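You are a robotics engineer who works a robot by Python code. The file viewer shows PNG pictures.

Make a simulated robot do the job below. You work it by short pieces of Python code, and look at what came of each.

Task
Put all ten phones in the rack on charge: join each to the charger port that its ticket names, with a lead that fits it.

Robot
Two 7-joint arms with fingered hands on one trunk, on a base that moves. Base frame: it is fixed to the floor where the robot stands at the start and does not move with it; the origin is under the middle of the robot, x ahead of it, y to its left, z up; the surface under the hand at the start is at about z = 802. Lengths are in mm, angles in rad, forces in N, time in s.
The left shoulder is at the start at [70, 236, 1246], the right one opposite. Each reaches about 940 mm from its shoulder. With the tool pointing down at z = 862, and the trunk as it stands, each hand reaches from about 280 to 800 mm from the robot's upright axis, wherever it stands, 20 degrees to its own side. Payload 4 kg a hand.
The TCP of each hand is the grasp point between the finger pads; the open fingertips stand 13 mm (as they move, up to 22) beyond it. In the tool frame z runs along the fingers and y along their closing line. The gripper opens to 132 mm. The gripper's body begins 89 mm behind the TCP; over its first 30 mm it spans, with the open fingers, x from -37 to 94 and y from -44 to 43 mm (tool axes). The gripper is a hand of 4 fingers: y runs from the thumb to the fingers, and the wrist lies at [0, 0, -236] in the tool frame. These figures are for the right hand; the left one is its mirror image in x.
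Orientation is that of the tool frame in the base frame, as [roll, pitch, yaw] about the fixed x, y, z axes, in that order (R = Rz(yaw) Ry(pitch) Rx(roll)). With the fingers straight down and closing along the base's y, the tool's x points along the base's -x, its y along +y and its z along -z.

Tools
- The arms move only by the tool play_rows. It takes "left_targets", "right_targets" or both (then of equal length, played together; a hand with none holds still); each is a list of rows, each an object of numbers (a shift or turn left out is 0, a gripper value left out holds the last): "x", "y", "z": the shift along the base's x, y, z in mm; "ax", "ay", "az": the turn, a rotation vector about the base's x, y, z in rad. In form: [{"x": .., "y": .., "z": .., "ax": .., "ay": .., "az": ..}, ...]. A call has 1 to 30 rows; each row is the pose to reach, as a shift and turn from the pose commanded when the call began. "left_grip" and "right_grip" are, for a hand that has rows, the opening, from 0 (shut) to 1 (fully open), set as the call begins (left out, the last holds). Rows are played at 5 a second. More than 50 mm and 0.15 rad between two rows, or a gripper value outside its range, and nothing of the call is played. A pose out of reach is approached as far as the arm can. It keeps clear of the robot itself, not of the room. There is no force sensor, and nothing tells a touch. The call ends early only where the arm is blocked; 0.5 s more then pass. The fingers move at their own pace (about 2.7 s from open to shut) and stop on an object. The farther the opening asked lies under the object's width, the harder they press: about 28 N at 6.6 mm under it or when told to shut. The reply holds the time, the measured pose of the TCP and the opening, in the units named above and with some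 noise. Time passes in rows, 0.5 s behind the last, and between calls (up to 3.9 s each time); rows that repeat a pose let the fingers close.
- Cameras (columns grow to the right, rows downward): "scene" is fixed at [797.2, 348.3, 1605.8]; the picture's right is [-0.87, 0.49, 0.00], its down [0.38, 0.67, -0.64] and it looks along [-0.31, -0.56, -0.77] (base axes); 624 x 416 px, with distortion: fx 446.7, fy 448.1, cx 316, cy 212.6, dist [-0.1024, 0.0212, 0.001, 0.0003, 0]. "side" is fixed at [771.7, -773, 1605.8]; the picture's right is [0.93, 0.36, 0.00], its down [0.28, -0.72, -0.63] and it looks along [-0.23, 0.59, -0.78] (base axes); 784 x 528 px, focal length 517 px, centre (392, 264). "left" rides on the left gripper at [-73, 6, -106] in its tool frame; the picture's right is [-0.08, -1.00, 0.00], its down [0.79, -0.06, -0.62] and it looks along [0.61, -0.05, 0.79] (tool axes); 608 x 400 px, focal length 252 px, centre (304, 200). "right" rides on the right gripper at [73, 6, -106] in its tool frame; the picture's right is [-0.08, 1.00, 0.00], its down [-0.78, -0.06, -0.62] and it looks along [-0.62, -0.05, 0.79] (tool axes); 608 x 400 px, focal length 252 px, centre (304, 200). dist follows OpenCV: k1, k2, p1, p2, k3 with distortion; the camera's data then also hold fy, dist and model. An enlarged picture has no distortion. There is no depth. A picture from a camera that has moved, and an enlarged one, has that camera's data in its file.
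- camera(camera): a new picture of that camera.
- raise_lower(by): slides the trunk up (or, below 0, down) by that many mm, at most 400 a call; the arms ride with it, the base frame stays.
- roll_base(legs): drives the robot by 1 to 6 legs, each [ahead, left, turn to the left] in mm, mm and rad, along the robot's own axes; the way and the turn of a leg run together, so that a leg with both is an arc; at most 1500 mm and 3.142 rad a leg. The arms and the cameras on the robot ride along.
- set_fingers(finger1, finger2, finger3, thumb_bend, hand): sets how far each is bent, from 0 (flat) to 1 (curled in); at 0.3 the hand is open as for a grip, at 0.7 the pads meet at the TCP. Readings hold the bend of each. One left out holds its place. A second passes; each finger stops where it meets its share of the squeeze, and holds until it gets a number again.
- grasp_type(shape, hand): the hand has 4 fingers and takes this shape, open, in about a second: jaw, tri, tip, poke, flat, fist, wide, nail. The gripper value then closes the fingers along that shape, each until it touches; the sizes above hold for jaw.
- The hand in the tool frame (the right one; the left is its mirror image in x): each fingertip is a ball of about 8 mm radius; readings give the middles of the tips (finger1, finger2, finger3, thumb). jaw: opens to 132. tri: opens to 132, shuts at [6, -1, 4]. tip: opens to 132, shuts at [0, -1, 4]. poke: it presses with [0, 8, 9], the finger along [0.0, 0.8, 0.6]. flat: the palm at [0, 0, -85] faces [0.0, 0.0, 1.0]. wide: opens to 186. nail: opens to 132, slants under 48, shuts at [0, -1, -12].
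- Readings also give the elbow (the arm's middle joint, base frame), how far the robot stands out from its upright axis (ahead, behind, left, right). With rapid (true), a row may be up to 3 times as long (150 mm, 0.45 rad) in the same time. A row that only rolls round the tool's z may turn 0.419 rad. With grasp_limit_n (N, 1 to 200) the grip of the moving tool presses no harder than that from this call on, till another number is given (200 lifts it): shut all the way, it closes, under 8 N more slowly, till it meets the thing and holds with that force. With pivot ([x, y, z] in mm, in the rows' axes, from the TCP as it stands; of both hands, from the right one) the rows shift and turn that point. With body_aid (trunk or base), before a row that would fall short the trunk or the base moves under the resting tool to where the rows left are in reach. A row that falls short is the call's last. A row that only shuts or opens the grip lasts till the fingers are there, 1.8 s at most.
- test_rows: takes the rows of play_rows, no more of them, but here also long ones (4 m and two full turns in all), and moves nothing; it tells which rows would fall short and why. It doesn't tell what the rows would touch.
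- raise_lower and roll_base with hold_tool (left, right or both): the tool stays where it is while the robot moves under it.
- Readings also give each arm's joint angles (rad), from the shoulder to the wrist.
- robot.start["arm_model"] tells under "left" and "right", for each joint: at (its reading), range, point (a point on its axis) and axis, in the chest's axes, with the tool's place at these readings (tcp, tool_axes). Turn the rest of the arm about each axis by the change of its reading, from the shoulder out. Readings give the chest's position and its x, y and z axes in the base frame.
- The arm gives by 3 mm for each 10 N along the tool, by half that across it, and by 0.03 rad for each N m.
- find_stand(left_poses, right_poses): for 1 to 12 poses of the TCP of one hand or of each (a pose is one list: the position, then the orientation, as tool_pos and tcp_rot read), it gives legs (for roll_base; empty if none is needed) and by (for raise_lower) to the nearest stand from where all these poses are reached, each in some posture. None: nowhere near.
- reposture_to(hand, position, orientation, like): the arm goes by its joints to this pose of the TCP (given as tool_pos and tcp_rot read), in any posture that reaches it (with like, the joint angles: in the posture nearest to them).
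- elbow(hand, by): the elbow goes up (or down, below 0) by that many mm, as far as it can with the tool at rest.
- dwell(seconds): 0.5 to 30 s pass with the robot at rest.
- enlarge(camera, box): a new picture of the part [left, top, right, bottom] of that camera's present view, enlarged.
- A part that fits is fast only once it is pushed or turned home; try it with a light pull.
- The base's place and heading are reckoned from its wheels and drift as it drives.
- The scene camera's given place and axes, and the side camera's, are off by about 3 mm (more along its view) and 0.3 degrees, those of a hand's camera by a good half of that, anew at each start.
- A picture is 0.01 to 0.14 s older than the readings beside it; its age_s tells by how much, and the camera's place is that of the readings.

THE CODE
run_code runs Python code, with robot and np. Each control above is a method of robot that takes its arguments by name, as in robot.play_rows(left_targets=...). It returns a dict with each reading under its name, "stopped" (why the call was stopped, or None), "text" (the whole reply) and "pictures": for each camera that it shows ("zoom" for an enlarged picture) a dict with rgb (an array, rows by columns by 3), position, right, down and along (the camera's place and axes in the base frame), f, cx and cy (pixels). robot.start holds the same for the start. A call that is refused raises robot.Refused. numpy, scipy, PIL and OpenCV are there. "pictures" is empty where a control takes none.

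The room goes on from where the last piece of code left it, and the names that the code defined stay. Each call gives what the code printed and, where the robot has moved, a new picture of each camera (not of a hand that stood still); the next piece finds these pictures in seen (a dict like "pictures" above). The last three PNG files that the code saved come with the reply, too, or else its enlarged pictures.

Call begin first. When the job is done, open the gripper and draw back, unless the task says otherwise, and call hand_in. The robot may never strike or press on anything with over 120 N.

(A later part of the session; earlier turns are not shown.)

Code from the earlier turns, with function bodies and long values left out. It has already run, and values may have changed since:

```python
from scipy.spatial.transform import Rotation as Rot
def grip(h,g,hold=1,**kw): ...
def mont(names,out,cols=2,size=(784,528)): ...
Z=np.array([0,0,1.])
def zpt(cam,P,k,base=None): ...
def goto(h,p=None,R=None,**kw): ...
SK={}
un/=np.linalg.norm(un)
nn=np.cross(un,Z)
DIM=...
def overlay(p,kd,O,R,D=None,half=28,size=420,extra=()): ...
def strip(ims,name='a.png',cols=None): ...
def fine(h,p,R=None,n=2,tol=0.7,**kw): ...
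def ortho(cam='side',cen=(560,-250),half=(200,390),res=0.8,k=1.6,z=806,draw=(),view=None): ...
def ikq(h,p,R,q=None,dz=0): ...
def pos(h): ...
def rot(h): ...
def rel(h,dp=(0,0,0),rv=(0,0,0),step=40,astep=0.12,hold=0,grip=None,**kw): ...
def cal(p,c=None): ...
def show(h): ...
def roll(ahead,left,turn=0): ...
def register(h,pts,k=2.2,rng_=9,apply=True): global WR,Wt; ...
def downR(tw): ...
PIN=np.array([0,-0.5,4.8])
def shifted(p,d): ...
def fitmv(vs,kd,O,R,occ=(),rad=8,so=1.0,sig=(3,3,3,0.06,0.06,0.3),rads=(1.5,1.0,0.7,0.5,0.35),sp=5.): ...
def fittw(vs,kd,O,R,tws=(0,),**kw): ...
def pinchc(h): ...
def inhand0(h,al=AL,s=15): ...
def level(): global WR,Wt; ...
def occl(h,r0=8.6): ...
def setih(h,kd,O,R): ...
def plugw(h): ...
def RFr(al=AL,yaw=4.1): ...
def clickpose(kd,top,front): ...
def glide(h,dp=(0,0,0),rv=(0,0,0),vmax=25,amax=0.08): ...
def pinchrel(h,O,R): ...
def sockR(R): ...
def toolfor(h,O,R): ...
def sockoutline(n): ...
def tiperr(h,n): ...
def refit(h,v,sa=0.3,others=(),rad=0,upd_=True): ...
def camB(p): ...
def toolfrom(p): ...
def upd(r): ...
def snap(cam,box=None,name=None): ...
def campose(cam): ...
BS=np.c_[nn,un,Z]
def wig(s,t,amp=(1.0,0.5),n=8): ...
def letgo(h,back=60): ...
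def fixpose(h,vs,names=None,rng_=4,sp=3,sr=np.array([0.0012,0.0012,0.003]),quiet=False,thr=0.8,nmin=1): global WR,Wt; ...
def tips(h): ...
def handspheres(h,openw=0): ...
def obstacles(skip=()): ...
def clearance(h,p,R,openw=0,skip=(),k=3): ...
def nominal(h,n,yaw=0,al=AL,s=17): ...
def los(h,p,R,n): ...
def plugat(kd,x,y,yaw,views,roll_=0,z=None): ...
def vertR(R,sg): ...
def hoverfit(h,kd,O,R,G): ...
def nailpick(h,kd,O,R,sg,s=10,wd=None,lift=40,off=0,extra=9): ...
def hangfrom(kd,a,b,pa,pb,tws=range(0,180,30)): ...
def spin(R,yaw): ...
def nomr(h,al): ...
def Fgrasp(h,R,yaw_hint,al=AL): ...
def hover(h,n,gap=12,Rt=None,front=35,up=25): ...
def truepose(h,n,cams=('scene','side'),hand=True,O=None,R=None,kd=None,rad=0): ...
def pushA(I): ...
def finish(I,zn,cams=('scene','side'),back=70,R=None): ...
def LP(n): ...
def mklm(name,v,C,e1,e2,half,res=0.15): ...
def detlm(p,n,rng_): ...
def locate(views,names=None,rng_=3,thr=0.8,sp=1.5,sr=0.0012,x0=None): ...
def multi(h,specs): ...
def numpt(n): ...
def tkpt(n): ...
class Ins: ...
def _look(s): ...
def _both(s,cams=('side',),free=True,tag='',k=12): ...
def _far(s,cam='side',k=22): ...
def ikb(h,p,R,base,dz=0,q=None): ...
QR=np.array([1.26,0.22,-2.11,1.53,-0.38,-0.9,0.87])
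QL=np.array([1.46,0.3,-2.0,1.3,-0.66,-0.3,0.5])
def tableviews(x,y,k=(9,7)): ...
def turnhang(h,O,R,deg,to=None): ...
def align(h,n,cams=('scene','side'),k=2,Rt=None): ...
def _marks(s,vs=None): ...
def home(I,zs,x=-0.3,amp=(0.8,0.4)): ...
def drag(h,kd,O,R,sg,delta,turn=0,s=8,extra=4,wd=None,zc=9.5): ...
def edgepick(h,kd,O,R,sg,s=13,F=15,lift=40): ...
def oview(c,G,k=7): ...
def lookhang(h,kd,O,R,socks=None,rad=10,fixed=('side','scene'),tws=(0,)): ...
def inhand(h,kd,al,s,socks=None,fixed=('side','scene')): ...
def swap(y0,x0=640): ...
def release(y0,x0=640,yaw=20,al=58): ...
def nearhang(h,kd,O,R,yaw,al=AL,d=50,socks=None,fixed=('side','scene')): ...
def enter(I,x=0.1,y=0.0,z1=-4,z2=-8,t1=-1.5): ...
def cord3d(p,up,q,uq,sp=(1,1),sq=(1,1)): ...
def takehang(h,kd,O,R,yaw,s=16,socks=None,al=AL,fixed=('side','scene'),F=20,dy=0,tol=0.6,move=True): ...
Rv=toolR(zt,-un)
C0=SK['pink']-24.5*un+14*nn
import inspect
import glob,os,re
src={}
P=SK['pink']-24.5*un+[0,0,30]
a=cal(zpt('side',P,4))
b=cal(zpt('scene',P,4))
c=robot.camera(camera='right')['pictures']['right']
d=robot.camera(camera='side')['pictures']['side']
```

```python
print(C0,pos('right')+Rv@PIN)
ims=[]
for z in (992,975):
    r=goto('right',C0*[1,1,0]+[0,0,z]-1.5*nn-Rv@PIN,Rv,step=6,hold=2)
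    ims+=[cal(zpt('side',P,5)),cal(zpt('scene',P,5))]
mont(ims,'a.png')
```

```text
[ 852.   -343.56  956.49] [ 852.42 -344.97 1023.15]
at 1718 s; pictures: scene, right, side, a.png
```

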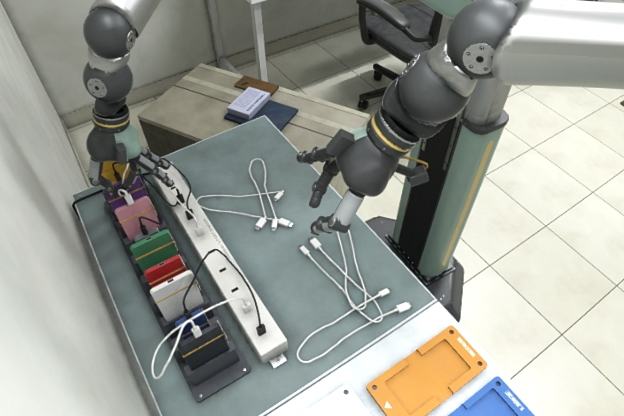

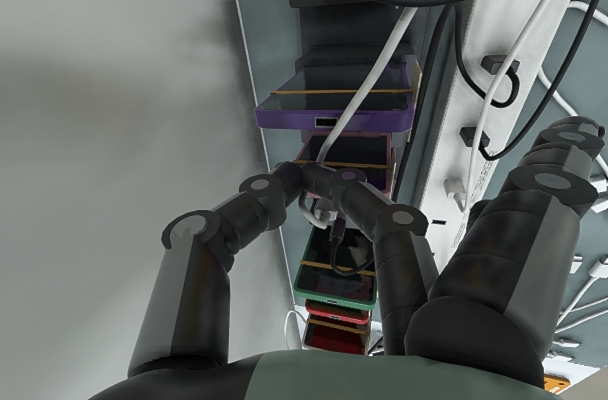

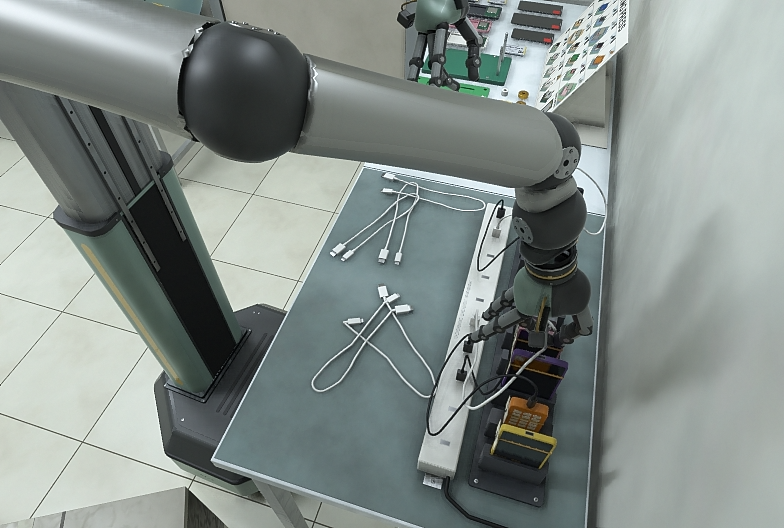

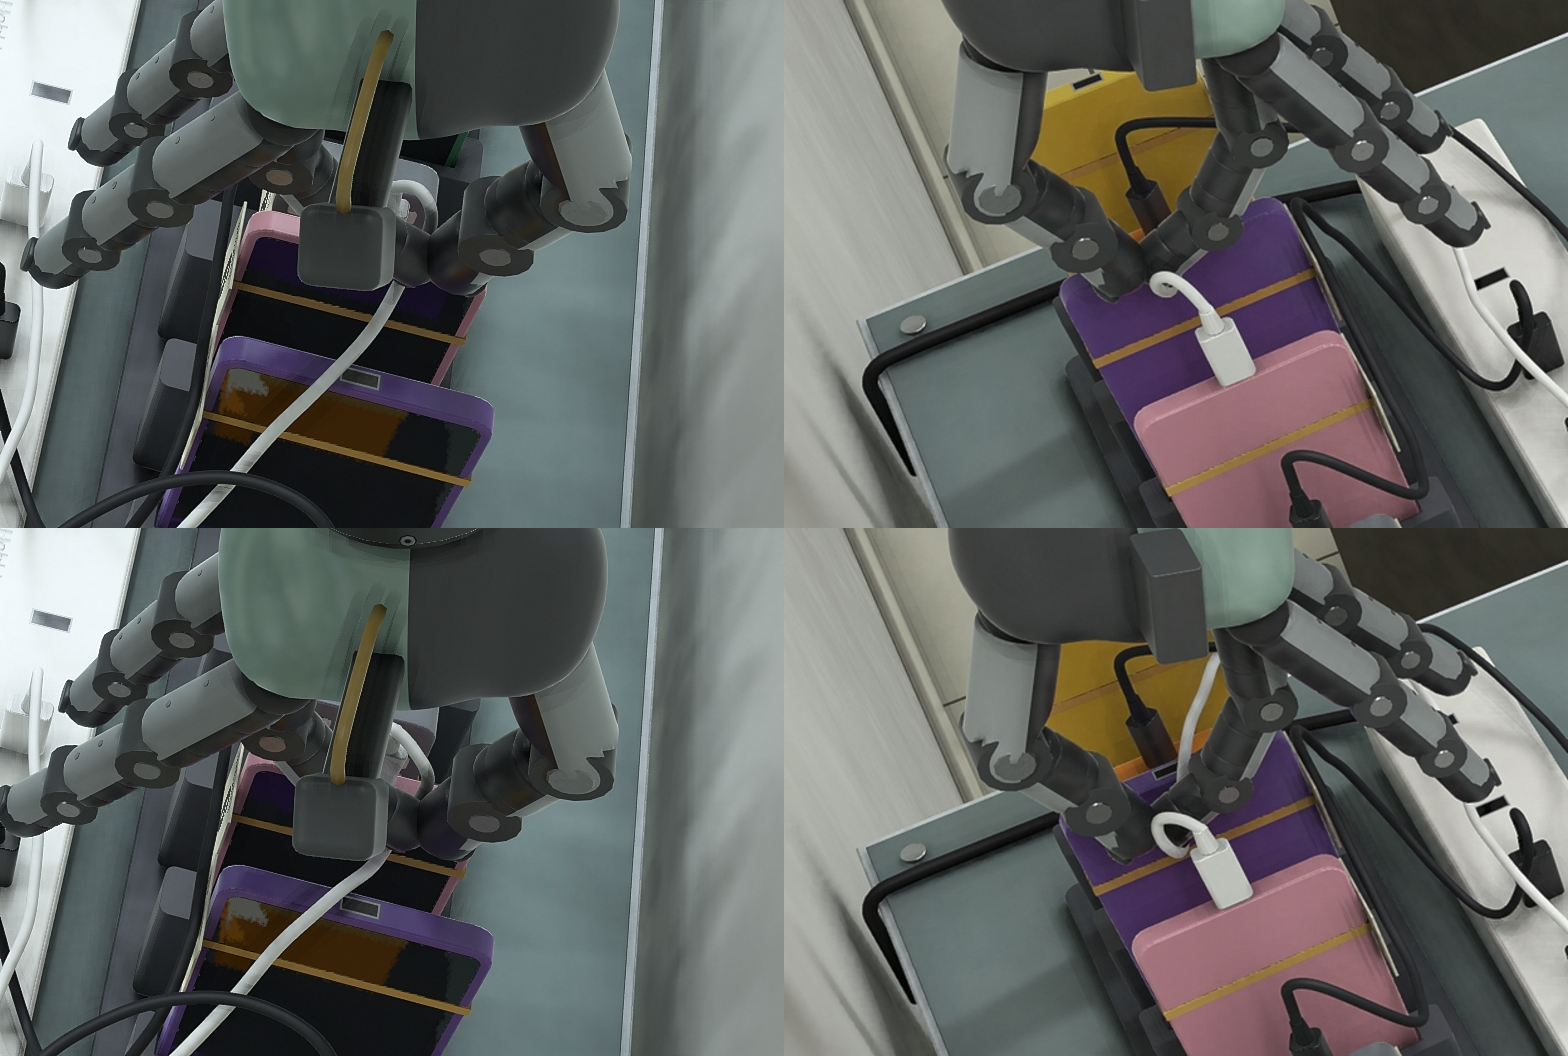

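```python
ims=[]
for dn,z in ((-18,968),(-38,962)):
    r=goto('right',C0*[1,1,0]+[0,0,z]+dn*nn-Rv@PIN,Rv,step=5,hold=2); print(pos('right')+Rv@PIN)
    ims+=[cal(zpt('side',P-20*nn,4)),cal(zpt('scene',P-20*nn,4))]
mont(ims,'a.png')
```

```text
[ 833.65 -344.75  967.69]
[ 814.46 -345.8   961.79]
at 1721 s; pictures: scene, right, side, a.png
```

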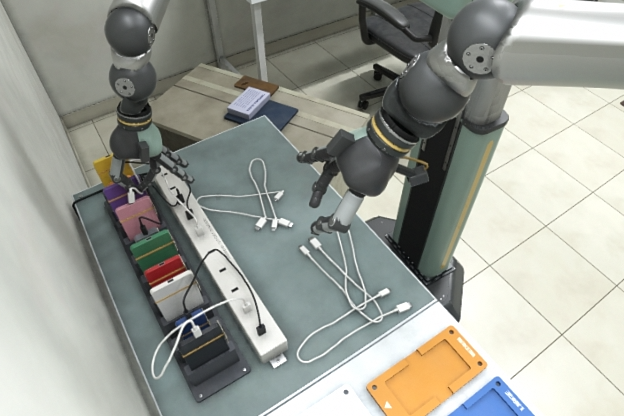

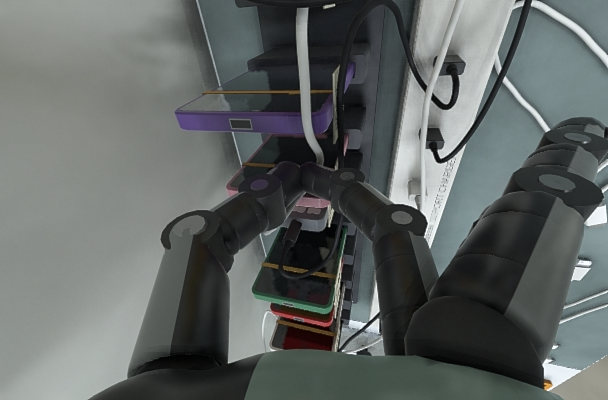

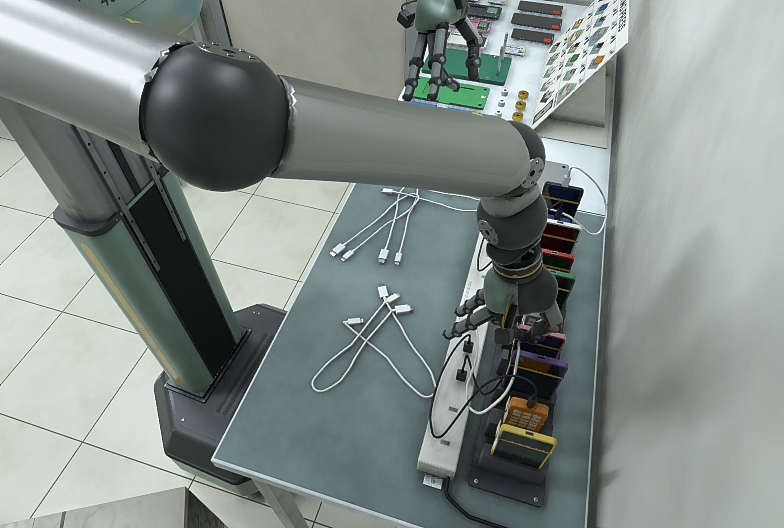

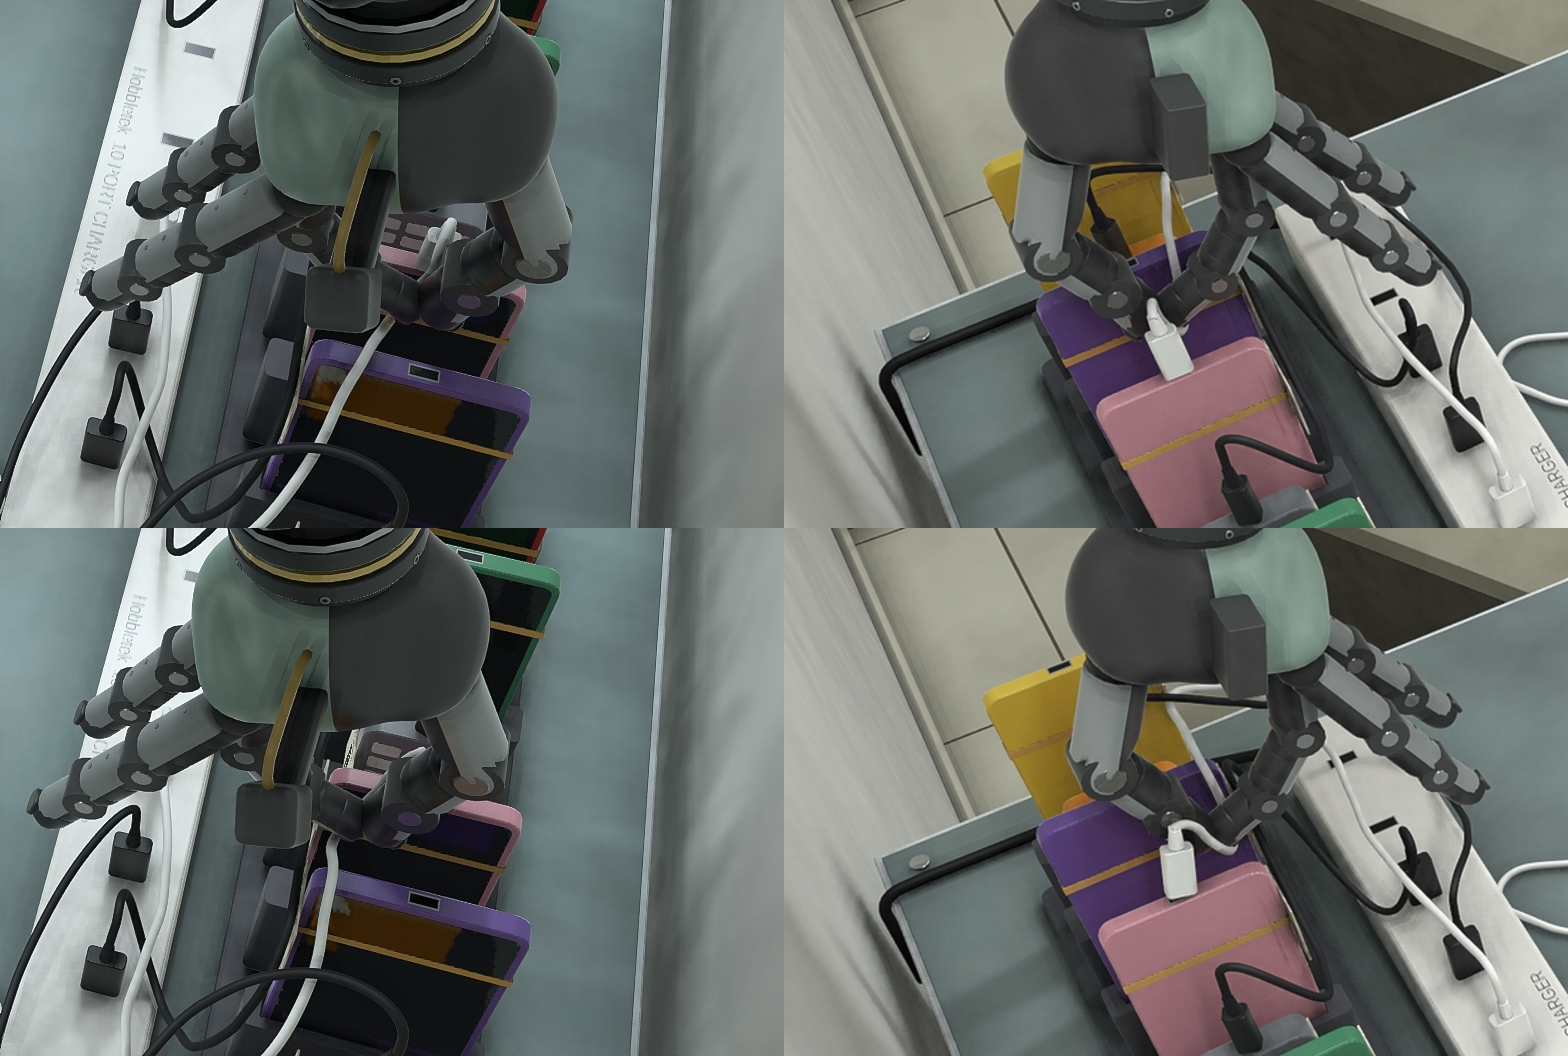

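```python
G=SK['pink']+[0,0,10]
a=cal(zpt('scene',G,12)); b=cal(zpt('side',G,12)); c=cal(zpt('right',G,3))
O=SK['pink'].copy(); R=downR(4.1)
strip([overlay(x,'C',O,R,extra=[sockoutline('pink')],size=500) for x in (a,b,c)])
```

```text
at 1721 s; pictures: a.png
```

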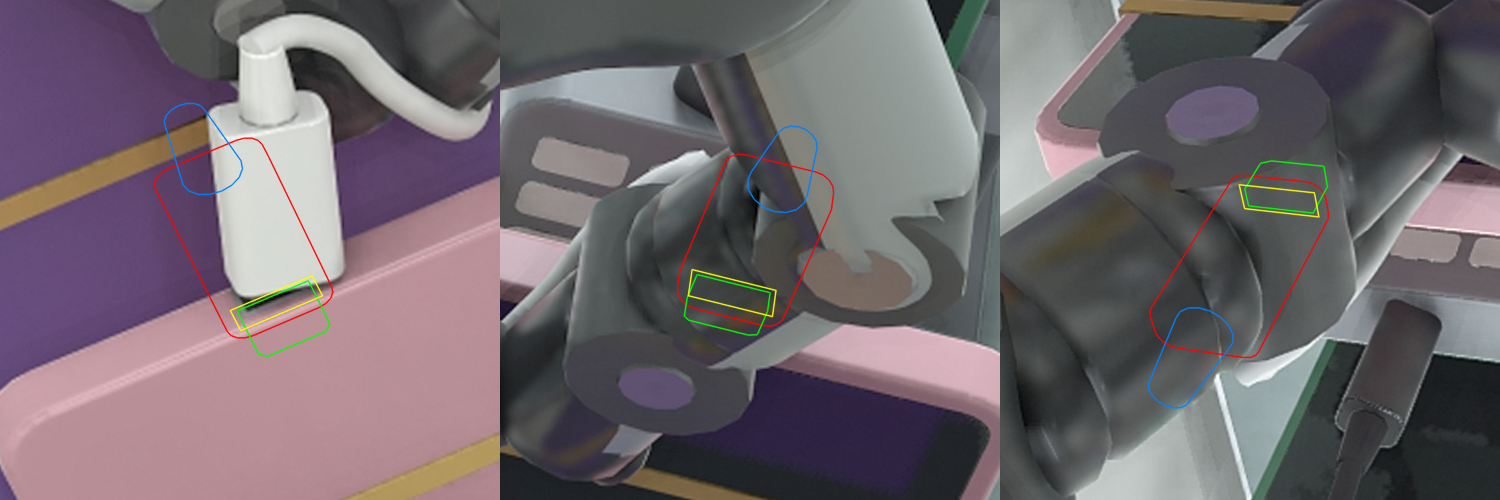

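```python
a=cal(zpt('scene',SK['pink']+[0,0,10],16))
best=[]
for tl in (-20,-12):
  for t2 in (-10,0,10):
    R0=Rot.from_rotvec(un*np.radians(tl)+nn*np.radians(t2)).as_matrix()@downR(4.1)
    O0=SK['pink']+[0,0,1]-6*R0[:,0]
    O2,R2,q,_=fitmv([a],'C',O0,R0,rad=3,so=0.1,sp=1.5,sig=(1.5,1.5,1.5,0.2,0.2,0.1))
    print(tl,t2,BS.T@(O2-SK['pink']),BS.T@(O2+DIM['C']['l']*R2[:,0]-SK['pink']),np.degrees([R2[:,0]@nn,R2[:,0]@un,R2[:,1]@un]).round(1),q); best.append((O2,R2))
print(DIM)
l=zpt('left',SK['pink']+[0,0,10],10)
mont([a,overlay(a,'C',*best[1],extra=[sockoutline('pink')],size=500),l,robot.camera(camera='left')['pictures']['left']],'a.png')
```

```text
-20 -10 [-2.87  0.72  7.36] [-1.5  -0.11  1.06] [12.1 -7.3  3.9] [(85, 0.71)]
-20 0 [-3.06 -0.09  7.25] [-1.51 -0.17  0.94] [13.7 -0.7  4.2] [(94, 0.68)]
-20 10 [-3.16 -0.8   6.86] [-1.55 -0.55  0.57] [14.3  2.2  3.8] [(97, 0.65)]
-12 -10 [-3.03  0.58  7.92] [-1.67 -0.19  1.62] [12.1 -6.8 -1. ] [(87, 0.78)]
-12 0 [-2.76  0.65  6.9 ] [-1.27  0.27  0.58] [13.1 -3.3 -0.7] [(90, 0.78)]
-12 10 [-3.4  -1.32  7.66] [-1.49 -0.14  1.56] [16.8 10.4  2.5] [(92, 0.55)]
{'A': {'L': 24, 'W': 16, 'T': 8, 'rc': 2.5, 'l': 9, 'w': 11.7, 't': 4.5, 'ch': 0.9, 'cl': 1.5, 'sl': 8.7, 'r1': 3.25, 'r2': 2.2}, 'C': {'L': 22, 'W': 12, 'T': 6.6, 'rc': 2.2, 'l': 6.5, 'w': 8.2, 't': 2.6, 'ch': 0.7, 'cl': 1.5, 'sl': 9, 'r1': 3.25, 'r2': 2.2}, 'P': {'L': 22, 'W': 9, 'T': 9, 'rc': 2.0, 'l': 13.8, 'w': 3.4, 't': 3.4, 'ch': 1.0, 'cl': 2.2, 'sl': 9, 'r1': 3.1, 'r2': 2.1}}
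at 1721 s; pictures: a.png
```

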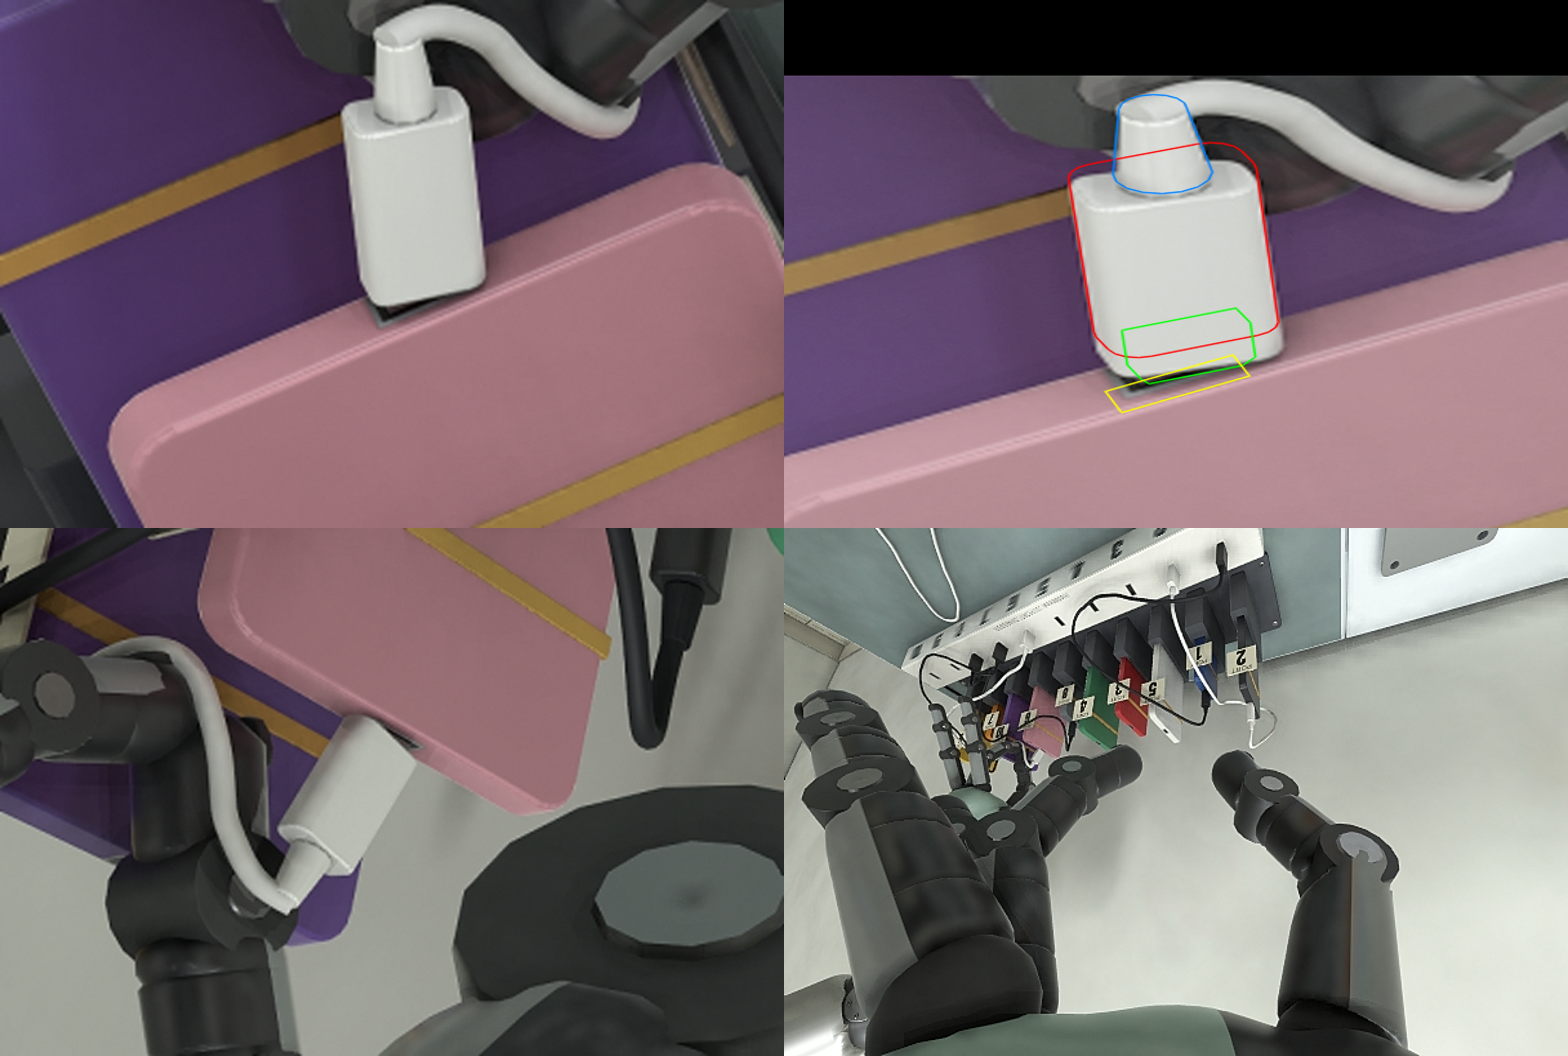

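```python
ims=[]
for i in range(2):
    rel('right',7*nn-1.0*un,step=2.5,hold=2); print(pos('right')+Rv@PIN)
    a=cal(zpt('scene',SK['pink']+[0,0,10],12)); l=zpt('left',SK['pink']+[0,0,10],10)
    ims+=[overlay(a,'C',SK['pink'].copy(),downR(4.1),extra=[sockoutline('pink')],size=500),l['rgb'][:,104:504]]
mont(ims,'a.png',size=(500,500))
```

```text
[ 820.76 -345.78  962.29]
[ 828.26 -346.16  959.49]
at 1723 s; pictures: scene, right, side, a.png
```

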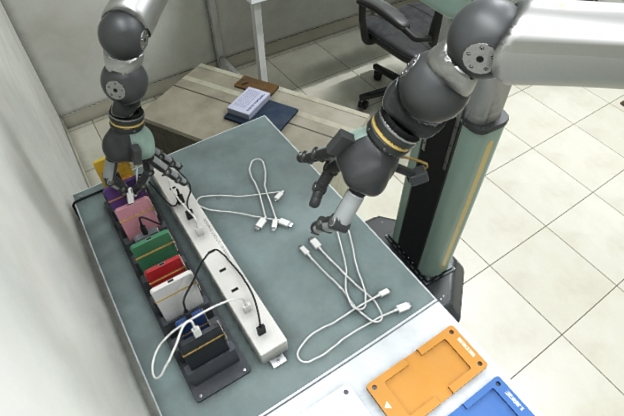

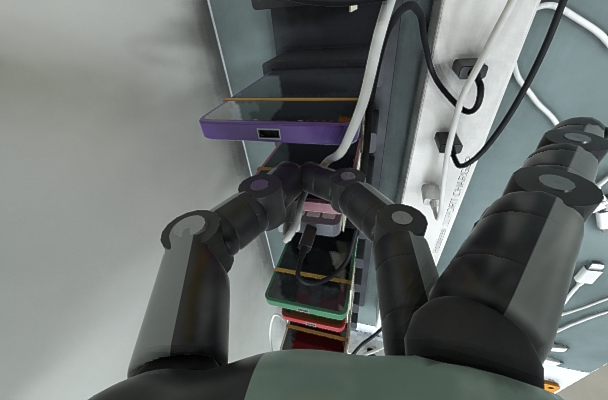

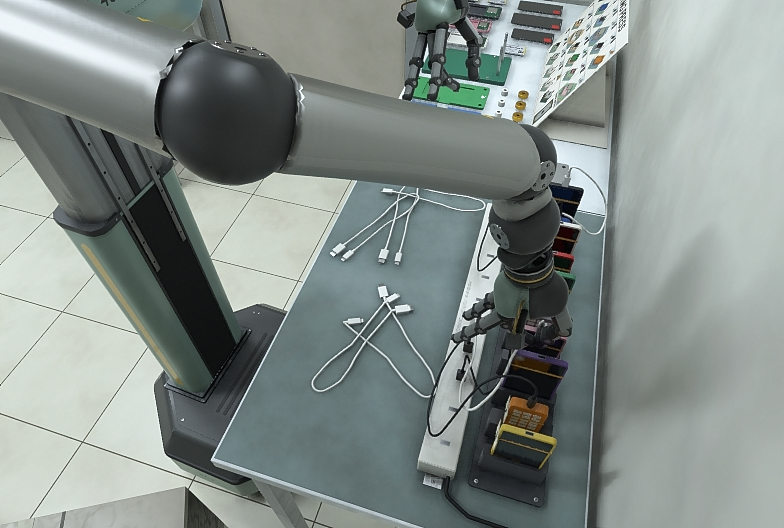

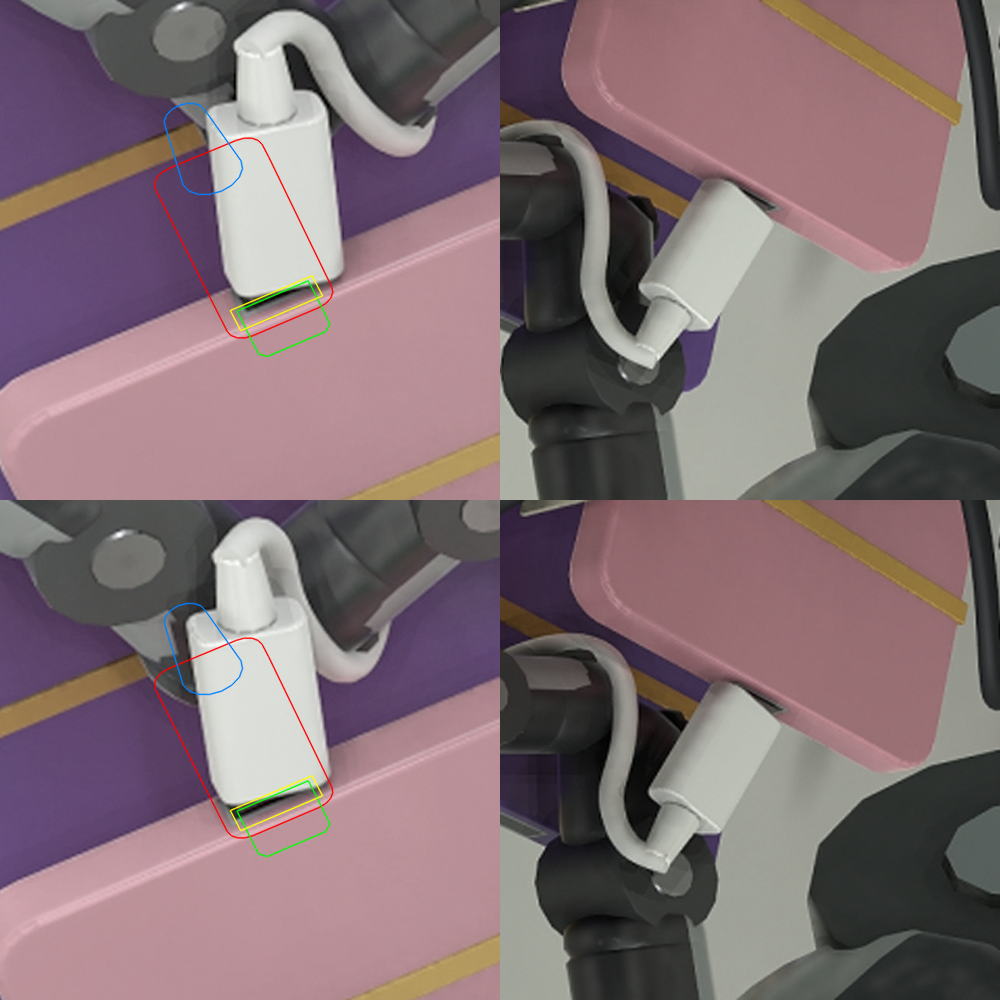

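```python
print(PIN,SK['grey']); show('left'); show('right')
```

```text
[ 0.  -0.5  4.8] [ 832.4  -266.19  920.43]
left pos [ 600.2    4.3 1128. ] z [ 0.48 -0.23 -0.84] x [ 0.76 -0.36  0.54] w 116.8 q [ 1.98  1.42 -2.13  2.38 -0.9  -0.32  0.4 ] elb [ 280.  294. 1442.] t 1723.3
right pos [ 826.5 -346.3  964. ] z [ 0.26  0.02 -0.97] x [ 0.07 -1.   -0.  ] w 103.0 q [ 1.5   0.11 -2.06  0.97 -0.94  0.01 -0.69] elb [ 544. -525. 1386.] t 1723.3
at 1723 s; pictures: none, as the robot has not moved
```

```python
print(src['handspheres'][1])
def hs(h,p,R,openw=0):
    C=[];r=[];nm=[]
    for n_,sp in handspheres(h,openw).items():
        for s in sp: C.append(p+R@np.array(s[0])); r.append(s[1]); nm.append(n_)
    return np.array(C),np.array(r),nm
def handgap(pl,Rl,openw=0):
    A,ra,na=hs('left',pl,Rl,openw); B,rb,nb=hs('right',pos('right'),rot('right'))
    D=np.linalg.norm(A[:,None]-B[None],axis=2)-ra[:,None]-rb[None]
    out={}
    for i in range(len(A)):
        j=D[i].argmin(); k=(na[i],nb[j]); out[k]=min(out.get(k,1e9),round(D[i,j],1))
    return sorted([(v,k) for k,v in out.items()])[:4]
G=SK['pink']+[0,0,20]-3*nn
for up in (1,-1):
  for t in (45,55,65):
    for lean in (0,10):
      s,c=np.sin(np.radians(t)),np.cos(np.radians(t))
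      z=-un*s-Z*c; y=up*nn; M=Rot.from_rotvec(-un*np.radians(lean)).as_matrix()
      Rl=M@np.c_[np.cross(y,z),y,z]; pl=G-Rl@PIN
      best=sorted([ikq('left',pl,Rl,q) for q in [None]+list(QL)],key=lambda a:(a[1]>1,-a[2]))[0]
      print(up,t,lean,np.round(best[0],2),best[1:],handgap(pl,Rl,20)[:2],clearance('left',pl,Rl,20,skip=('pink',),k=2))
```

```text
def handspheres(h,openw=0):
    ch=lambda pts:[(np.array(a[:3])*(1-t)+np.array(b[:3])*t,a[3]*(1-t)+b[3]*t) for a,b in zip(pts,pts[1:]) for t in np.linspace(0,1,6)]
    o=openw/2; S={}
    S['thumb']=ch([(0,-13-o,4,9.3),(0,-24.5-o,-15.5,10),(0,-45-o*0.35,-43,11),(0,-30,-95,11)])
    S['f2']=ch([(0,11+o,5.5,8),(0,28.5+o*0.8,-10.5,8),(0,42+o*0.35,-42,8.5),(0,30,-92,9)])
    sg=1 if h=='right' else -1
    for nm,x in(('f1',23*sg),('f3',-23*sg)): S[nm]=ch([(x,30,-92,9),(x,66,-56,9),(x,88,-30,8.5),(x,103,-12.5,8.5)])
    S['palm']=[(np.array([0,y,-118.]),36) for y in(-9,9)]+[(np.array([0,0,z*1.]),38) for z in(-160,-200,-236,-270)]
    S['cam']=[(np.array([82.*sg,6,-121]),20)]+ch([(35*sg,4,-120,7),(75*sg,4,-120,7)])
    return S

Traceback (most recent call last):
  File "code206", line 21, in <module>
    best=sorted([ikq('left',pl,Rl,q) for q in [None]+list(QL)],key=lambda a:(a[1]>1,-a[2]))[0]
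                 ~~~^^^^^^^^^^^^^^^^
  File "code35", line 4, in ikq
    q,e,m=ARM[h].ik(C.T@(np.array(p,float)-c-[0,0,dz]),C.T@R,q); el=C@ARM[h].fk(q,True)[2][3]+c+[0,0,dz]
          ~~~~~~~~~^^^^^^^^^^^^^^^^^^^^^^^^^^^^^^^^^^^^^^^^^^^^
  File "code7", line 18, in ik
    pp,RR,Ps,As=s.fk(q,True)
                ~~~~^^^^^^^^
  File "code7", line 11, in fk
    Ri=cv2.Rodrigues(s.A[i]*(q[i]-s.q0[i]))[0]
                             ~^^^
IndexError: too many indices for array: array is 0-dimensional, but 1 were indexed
at 1723 s; pictures: none, as the robot has not moved
```

```python
print(QL,QR)
for up in (1,-1):
  for t in (45,55,65):
    for lean in (0,10):
      s,c=np.sin(np.radians(t)),np.cos(np.radians(t))
      z=-un*s-Z*c; y=up*nn; M=Rot.from_rotvec(-un*np.radians(lean)).as_matrix()
      Rl=M@np.c_[np.cross(y,z),y,z]; pl=G-Rl@PIN
      best=sorted([ikq('left',pl,Rl,q) for q in [None,QL]],key=lambda a:(a[1]>1,-a[2]))[0]
      print(up,t,lean,np.round(best[0],2),best[1:],handgap(pl,Rl,20)[:2],clearance('left',pl,Rl,20,skip=('pink',),k=2))
```

```text
[ 1.46  0.3  -2.    1.3  -0.66 -0.3   0.5 ] [ 1.26  0.22 -2.11  1.53 -0.38 -0.9   0.87]
1 45 0 [ 1.26 -0.04 -1.87  0.3  -0.68  0.82  2.33] (np.float64(0.0), 0.27, array([ 525.,  -82., 1312.])) [(np.float64(10.2), ('f2', 'thumb')), (np.float64(13.5), ('thumb', 'f2'))] [(11.3, 'thumb', 'pink'), (11.5, 'f2', 'pink')]
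1 45 10 [ 1.12  0.12 -1.2   0.58 -0.93  0.21  1.82] (np.float64(0.0), 0.53, array([ 516.,  -23., 1282.])) [(np.float64(6.9), ('cam', 'palm')), (np.float64(9.6), ('f2', 'thumb'))] [(7.4, 'thumb', 'pink'), (15.2, 'f2', 'pink')]
1 55 0 [ 1.2  -0.01 -1.86  0.27 -0.48  0.96  2.39] (np.float64(0.0), 0.24, array([ 518.,  -70., 1290.])) [(np.float64(10.1), ('f2', 'thumb')), (np.float64(13.5), ('thumb', 'f2'))] [(11.2, 'thumb', 'pink'), (11.6, 'f2', 'pink')]
1 55 10 [ 1.12  0.11 -1.34  0.46 -0.81  0.54  1.84] (np.float64(0.0), 0.43, array([ 515.,  -29., 1280.])) [(np.float64(9.5), ('f2', 'thumb')), (np.float64(12.0), ('thumb', 'f2'))] [(7.2, 'thumb', 'pink'), (15.3, 'f2', 'pink')]
1 65 0 [ 1.09 -0.01 -1.94  0.18 -0.01  1.12  2.72] (np.float64(5.2), 0.14, array([ 501.,  -69., 1256.])) [(np.float64(10.0), ('f2', 'thumb')), (np.float64(13.5), ('thumb', 'f2'))] [(11.0, 'thumb', 'pink'), (11.7, 'f2', 'pink')]
1 65 10 [ 1.1   0.07 -1.61  0.34 -0.47  0.92  2.09] (np.float64(0.0), 0.3, array([ 509.,  -43., 1267.])) [(np.float64(9.4), ('f2', 'thumb')), (np.float64(12.0), ('thumb', 'f2'))] [(7.1, 'thumb', 'pink'), (15.4, 'f2', 'pink')]
-1 45 0 [ 1.28  0.   -1.88  0.4  -0.63  0.78 -0.76] (np.float64(0.0), 0.37, array([ 528.,  -65., 1315.])) [(np.float64(-3.7), ('f3', 'f3')), (np.float64(10.1), ('thumb', 'thumb'))] [(11.3, 'thumb', 'pink'), (11.5, 'f2', 'pink')]
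-1 45 10 [ 1.19  0.18 -1.52  0.72 -0.73  0.37 -1.04] (np.float64(0.0), 0.59, array([ 521.,   -4., 1297.])) [(np.float64(-6.8), ('f3', 'f3')), (np.float64(9.3), ('thumb', 'thumb'))] [(7.8, 'f2', 'pink'), (15.2, 'thumb', 'pink')]
-1 55 0 [ 1.21  0.04 -1.87  0.38 -0.43  0.92 -0.7 ] (np.float64(0.0), 0.34, array([ 520.,  -52., 1293.])) [(np.float64(-1.2), ('f3', 'f3')), (np.float64(10.2), ('thumb', 'thumb'))] [(11.2, 'thumb', 'pink'), (11.6, 'f2', 'pink')]
-1 55 10 [ 1.15  0.18 -1.55  0.63 -0.6   0.6  -1.05] (np.float64(0.0), 0.59, array([ 515.,   -4., 1283.])) [(np.float64(-4.6), ('f3', 'f3')), (np.float64(9.4), ('thumb', 'thumb'))] [(7.9, 'f2', 'pink'), (11.7, 'cam', 'red')]
-1 65 0 [ 1.09 -0.01 -1.94  0.18  0.    1.13 -0.41] (np.float64(4.1), 0.14, array([ 501.,  -69., 1255.])) [(np.float64(1.2), ('f3', 'f3')), (np.float64(10.2), ('thumb', 'thumb'))] [(-8.1, 'cam', 'red'), (6.9, 'cam', 'red_tk')]
-1 65 10 [ 1.11  0.12 -1.67  0.44 -0.36  0.89 -0.94] (np.float64(0.0), 0.41, array([ 508.,  -25., 1266.])) [(np.float64(-2.7), ('f3', 'f3')), (np.float64(9.5), ('thumb', 'thumb'))] [(-8.5, 'cam', 'red'), (8.0, 'f2', 'pink')]
at 1723 s; pictures: none, as the robot has not moved
```

```python
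def RLs(t,lean):
    s,c=np.sin(np.radians(t)),np.cos(np.radians(t)); z=-un*s-Z*c; y=nn
    return Rot.from_rotvec(-un*np.radians(lean)).as_matrix()@np.c_[np.cross(y,z),y,z]
upd(robot.grasp_type(shape='tip',hand='left')); grip('left',0.22,hold=8,grasp_limit_n=200)
Rl=RLs(55,11)
r=goto('left',[720,-110,1130],Rl,step=25,astep=0.1); show('left')
if r['ok']:
    r=goto('left',G-85*Rl[:,2]+[0,0,20]-Rl@PIN,Rl,step=15,hold=2); show('left'); show('right')
print(handgap(pos('left'),rot('left'),29))
```

```text
left pos [ 718.6 -111.3 1132.5] z [ 0.16 -0.81 -0.56] x [ 0.12  0.58 -0.81] w 29.6 q [ 1.41  1.04 -1.7   1.64 -0.55  0.56  2.31] elb [ 398.  239. 1402.] t 1733.2
left pos [ 820.8 -246.6 1045.5] z [ 0.17 -0.81 -0.56] x [ 0.11  0.58 -0.81] w 29.6 q [ 1.28  0.51 -1.71  1.08 -0.44  0.56  2.31] elb [ 502.   97. 1342.] t 1736.4
right pos [ 827.9 -347.4  965. ] z [ 0.26  0.02 -0.97] x [ 0.07 -1.   -0.  ] w 103.0 q [ 1.48  0.1  -2.06  0.95 -0.92  0.   -0.7 ] elb [ 548. -526. 1392.] t 1736.4
[(np.float64(60.9), ('thumb', 'palm')), (np.float64(69.5), ('f2', 'palm')), (np.float64(101.5), ('cam', 'palm')), (np.float64(108.8), ('f1', 'palm'))]
at 1736 s; pictures: scene, left, side
```

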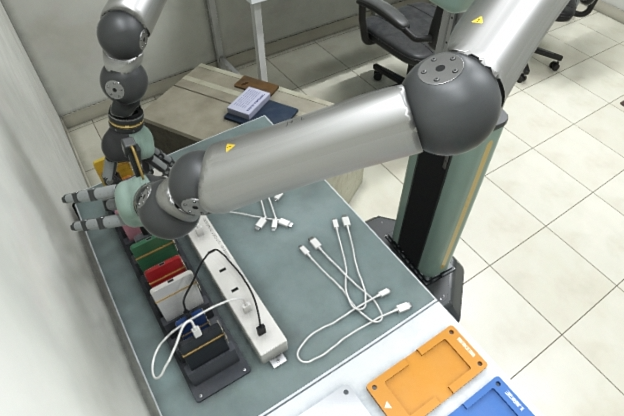

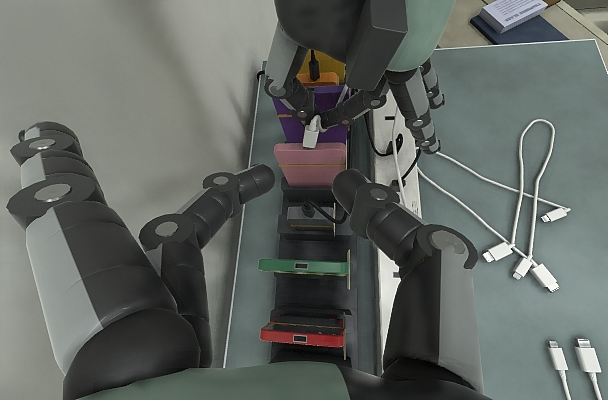

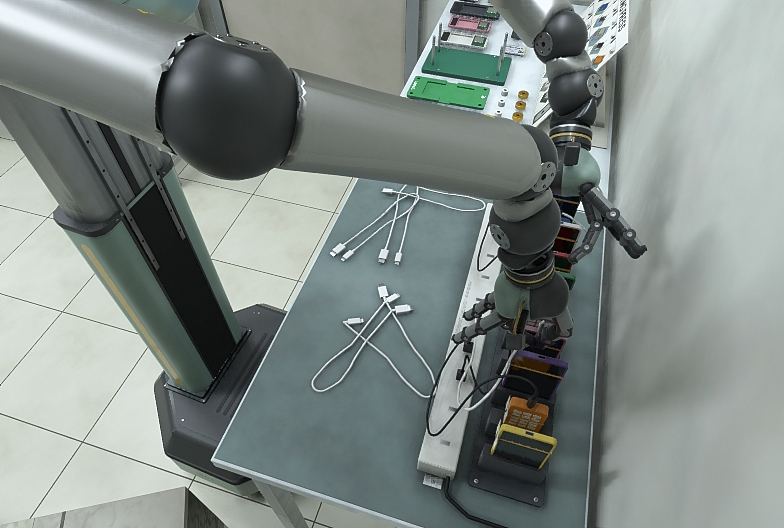

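```python
Gp=SK['pink']+[0,0,12]
w=multi('left',[(Gp,6),(SK['green'],3),(SK['red'],3)])
fixpose('left',w[1:],names=['green','red','purple'],rng_=6)
v=cal(w[0]); b=cal(zpt('side',Gp,10)); c=cal(zpt('right',Gp,2.5)); d=cal(zpt('scene',Gp,10))
R0=Rot.from_rotvec(un*np.radians(-10)).as_matrix()@downR(4.1); O0=SK['pink']+[0,0,-2]-6.5*R0[:,0]
Op,Rp,q,_=fitmv([v],'C',O0,R0,rad=3,so=0.1,sp=1.5,sig=(1.5,0.7,1.5,0.15,0.15,0.05))
print(BS.T@(Op-SK['pink']),BS.T@(Op+6.5*Rp[:,0]-SK['pink']),np.degrees([Rp[:,0]@nn,Rp[:,0]@un,Rp[:,1]@un]).round(1),q)
strip([overlay(x,'C',Op,Rp,extra=[sockoutline('pink')],size=400) for x in (v,b,c,d)])
```

```text
fixpose [-0.31 -1.7   0.96] [-0.  -0.  -0.6] 0.0 ['green', 'red'] 
[-1.46 -1.99  5.54] [-0.11 -1.67 -0.81] [11.9  2.9 -3.2] [(87, 0.87)]
at 1736 s; pictures: a.png
```

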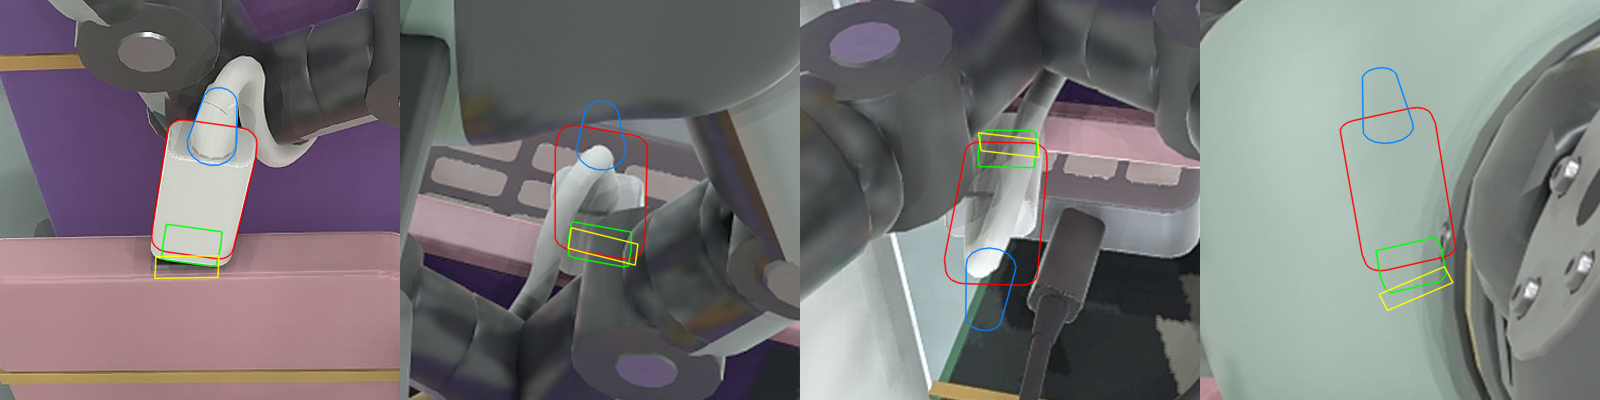

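```python
res=[]
for t2 in (12,20,28):
    R0=Rot.from_rotvec(un*np.radians(-10)+nn*np.radians(t2)).as_matrix()@downR(4.1); O0=SK['pink']+[0,0,-2.5]-6.5*R0[:,0]
    O2,R2,q,_=fitmv([v,b,c],'C',O0,R0,rad=2,so=0.1,sp=1.5,sig=(1.5,1.5,1.5,0.15,0.15,0.08),occ=occl('right') if False else ())
    print(t2,BS.T@(O2-SK['pink']),BS.T@(O2+6.5*R2[:,0]-SK['pink']),np.degrees([R2[:,0]@nn,R2[:,0]@un,R2[:,1]@un]).round(1),q); res.append((O2,R2))
strip([overlay(x,'C',*rr,extra=[sockoutline('pink')],size=400) for rr in res for x in (v,b,c)],cols=3)
```

```text
12 [-0.64 -2.71  1.16] [ 0.79 -1.55 -5.07] [12.6 10.2 -1.7] [(96, 0.9), (58, 0.43), (84, 0.29)]
20 [-1.44 -3.99  3.48] [-0.15 -2.63 -2.75] [11.3 12.  -0.3] [(96, 0.64), (55, 0.35), (81, 0.3)]
28 [-1.1  -3.24  2.42] [ 0.32 -0.22 -3.16] [12.5 26.6  1. ] [(113, 0.51), (48, 0.25), (57, 0.23)]
at 1736 s; pictures: a.png
```

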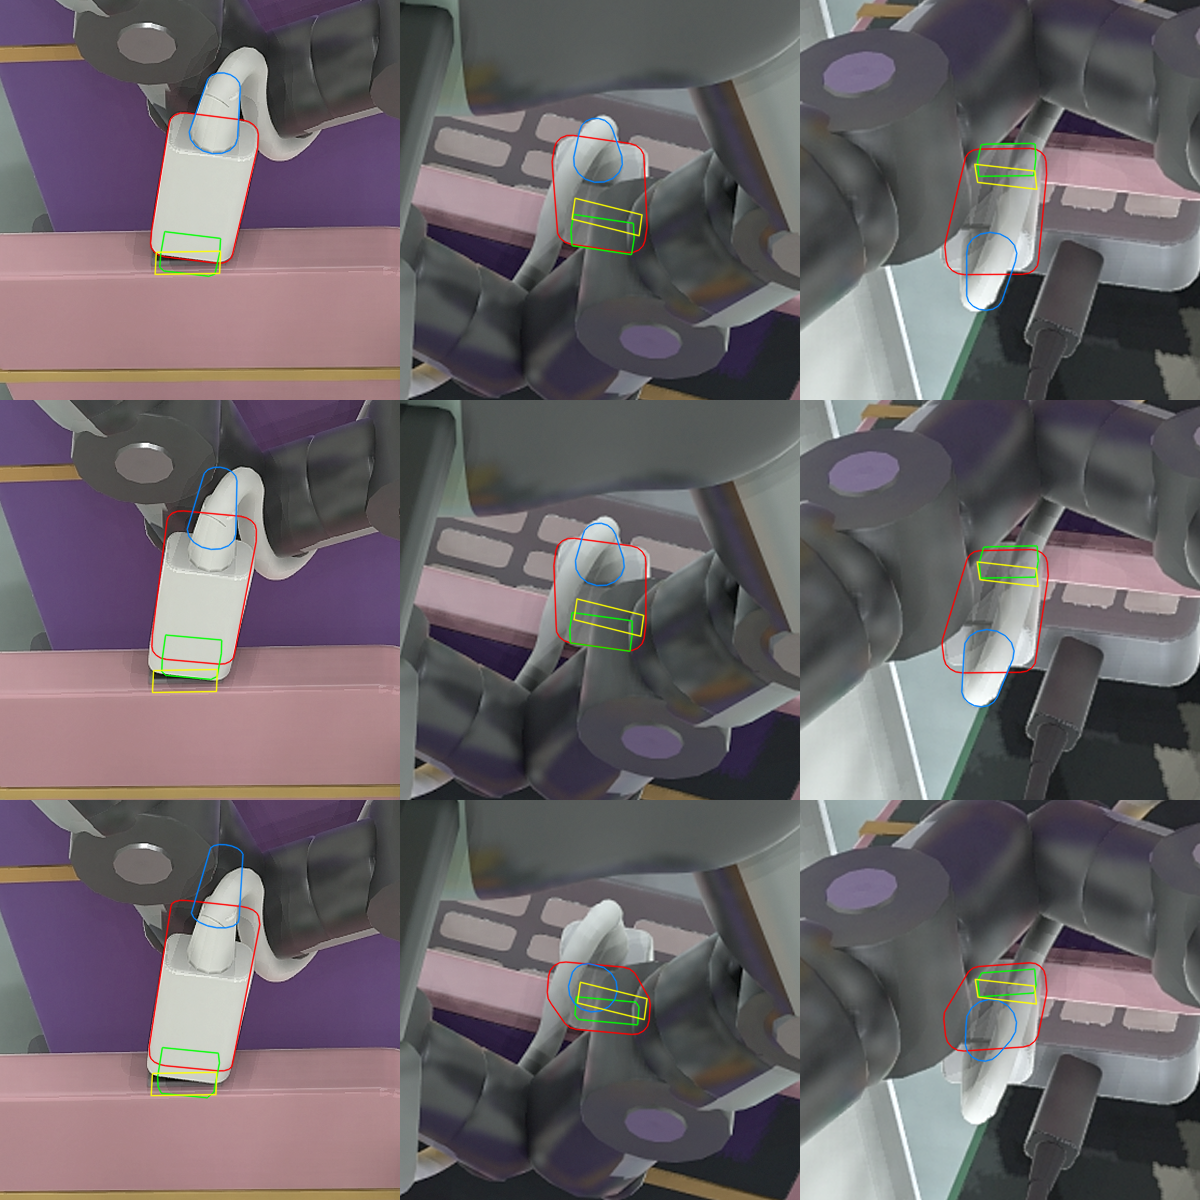

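```python
Op,Rp=res[0]
def pk():
    global Op,Rp
    w=multi('left',[(Gp,6),(SK['green'],3),(SK['red'],3)]); fixpose('left',w[1:],names=['green','red'],rng_=6,quiet=True)
    v=cal(w[0]); b=cal(zpt('side',Gp,10))
    Op,Rp,q,_=fitmv([v,b],'C',Op,Rp,rad=1.5,so=0.1,sp=1.5,sig=(1.5,1.5,1.5,0.15,0.15,0.05))
    print(BS.T@(Op-SK['pink']),np.degrees([Rp[:,0]@nn,Rp[:,0]@un,Rp[:,1]@un]).round(1),q)
    return [overlay(x,'C',Op,Rp,extra=[sockoutline('pink')],size=400) for x in (v,b)]
ims=[]
for dp in ([0,0,8],[0,0,10],[0,0,12]):
    rel('right',dp,step=2.5,hold=2); ims+=pk()
strip(ims,cols=2)
```

```text
[-1.   -1.78  1.69] [12.7  9.1 -0.6] [(96, 0.58), (59, 0.36)]
[-0.83 -0.64  1.64] [12.5  4.1 -0.3] [(87, 0.6), (77, 0.27)]
[-0.67 -0.28  1.28] [11.7 -1.5 -2.1] [(78, 0.88), (84, 0.29)]
at 1741 s; pictures: scene, right, side, a.png
```

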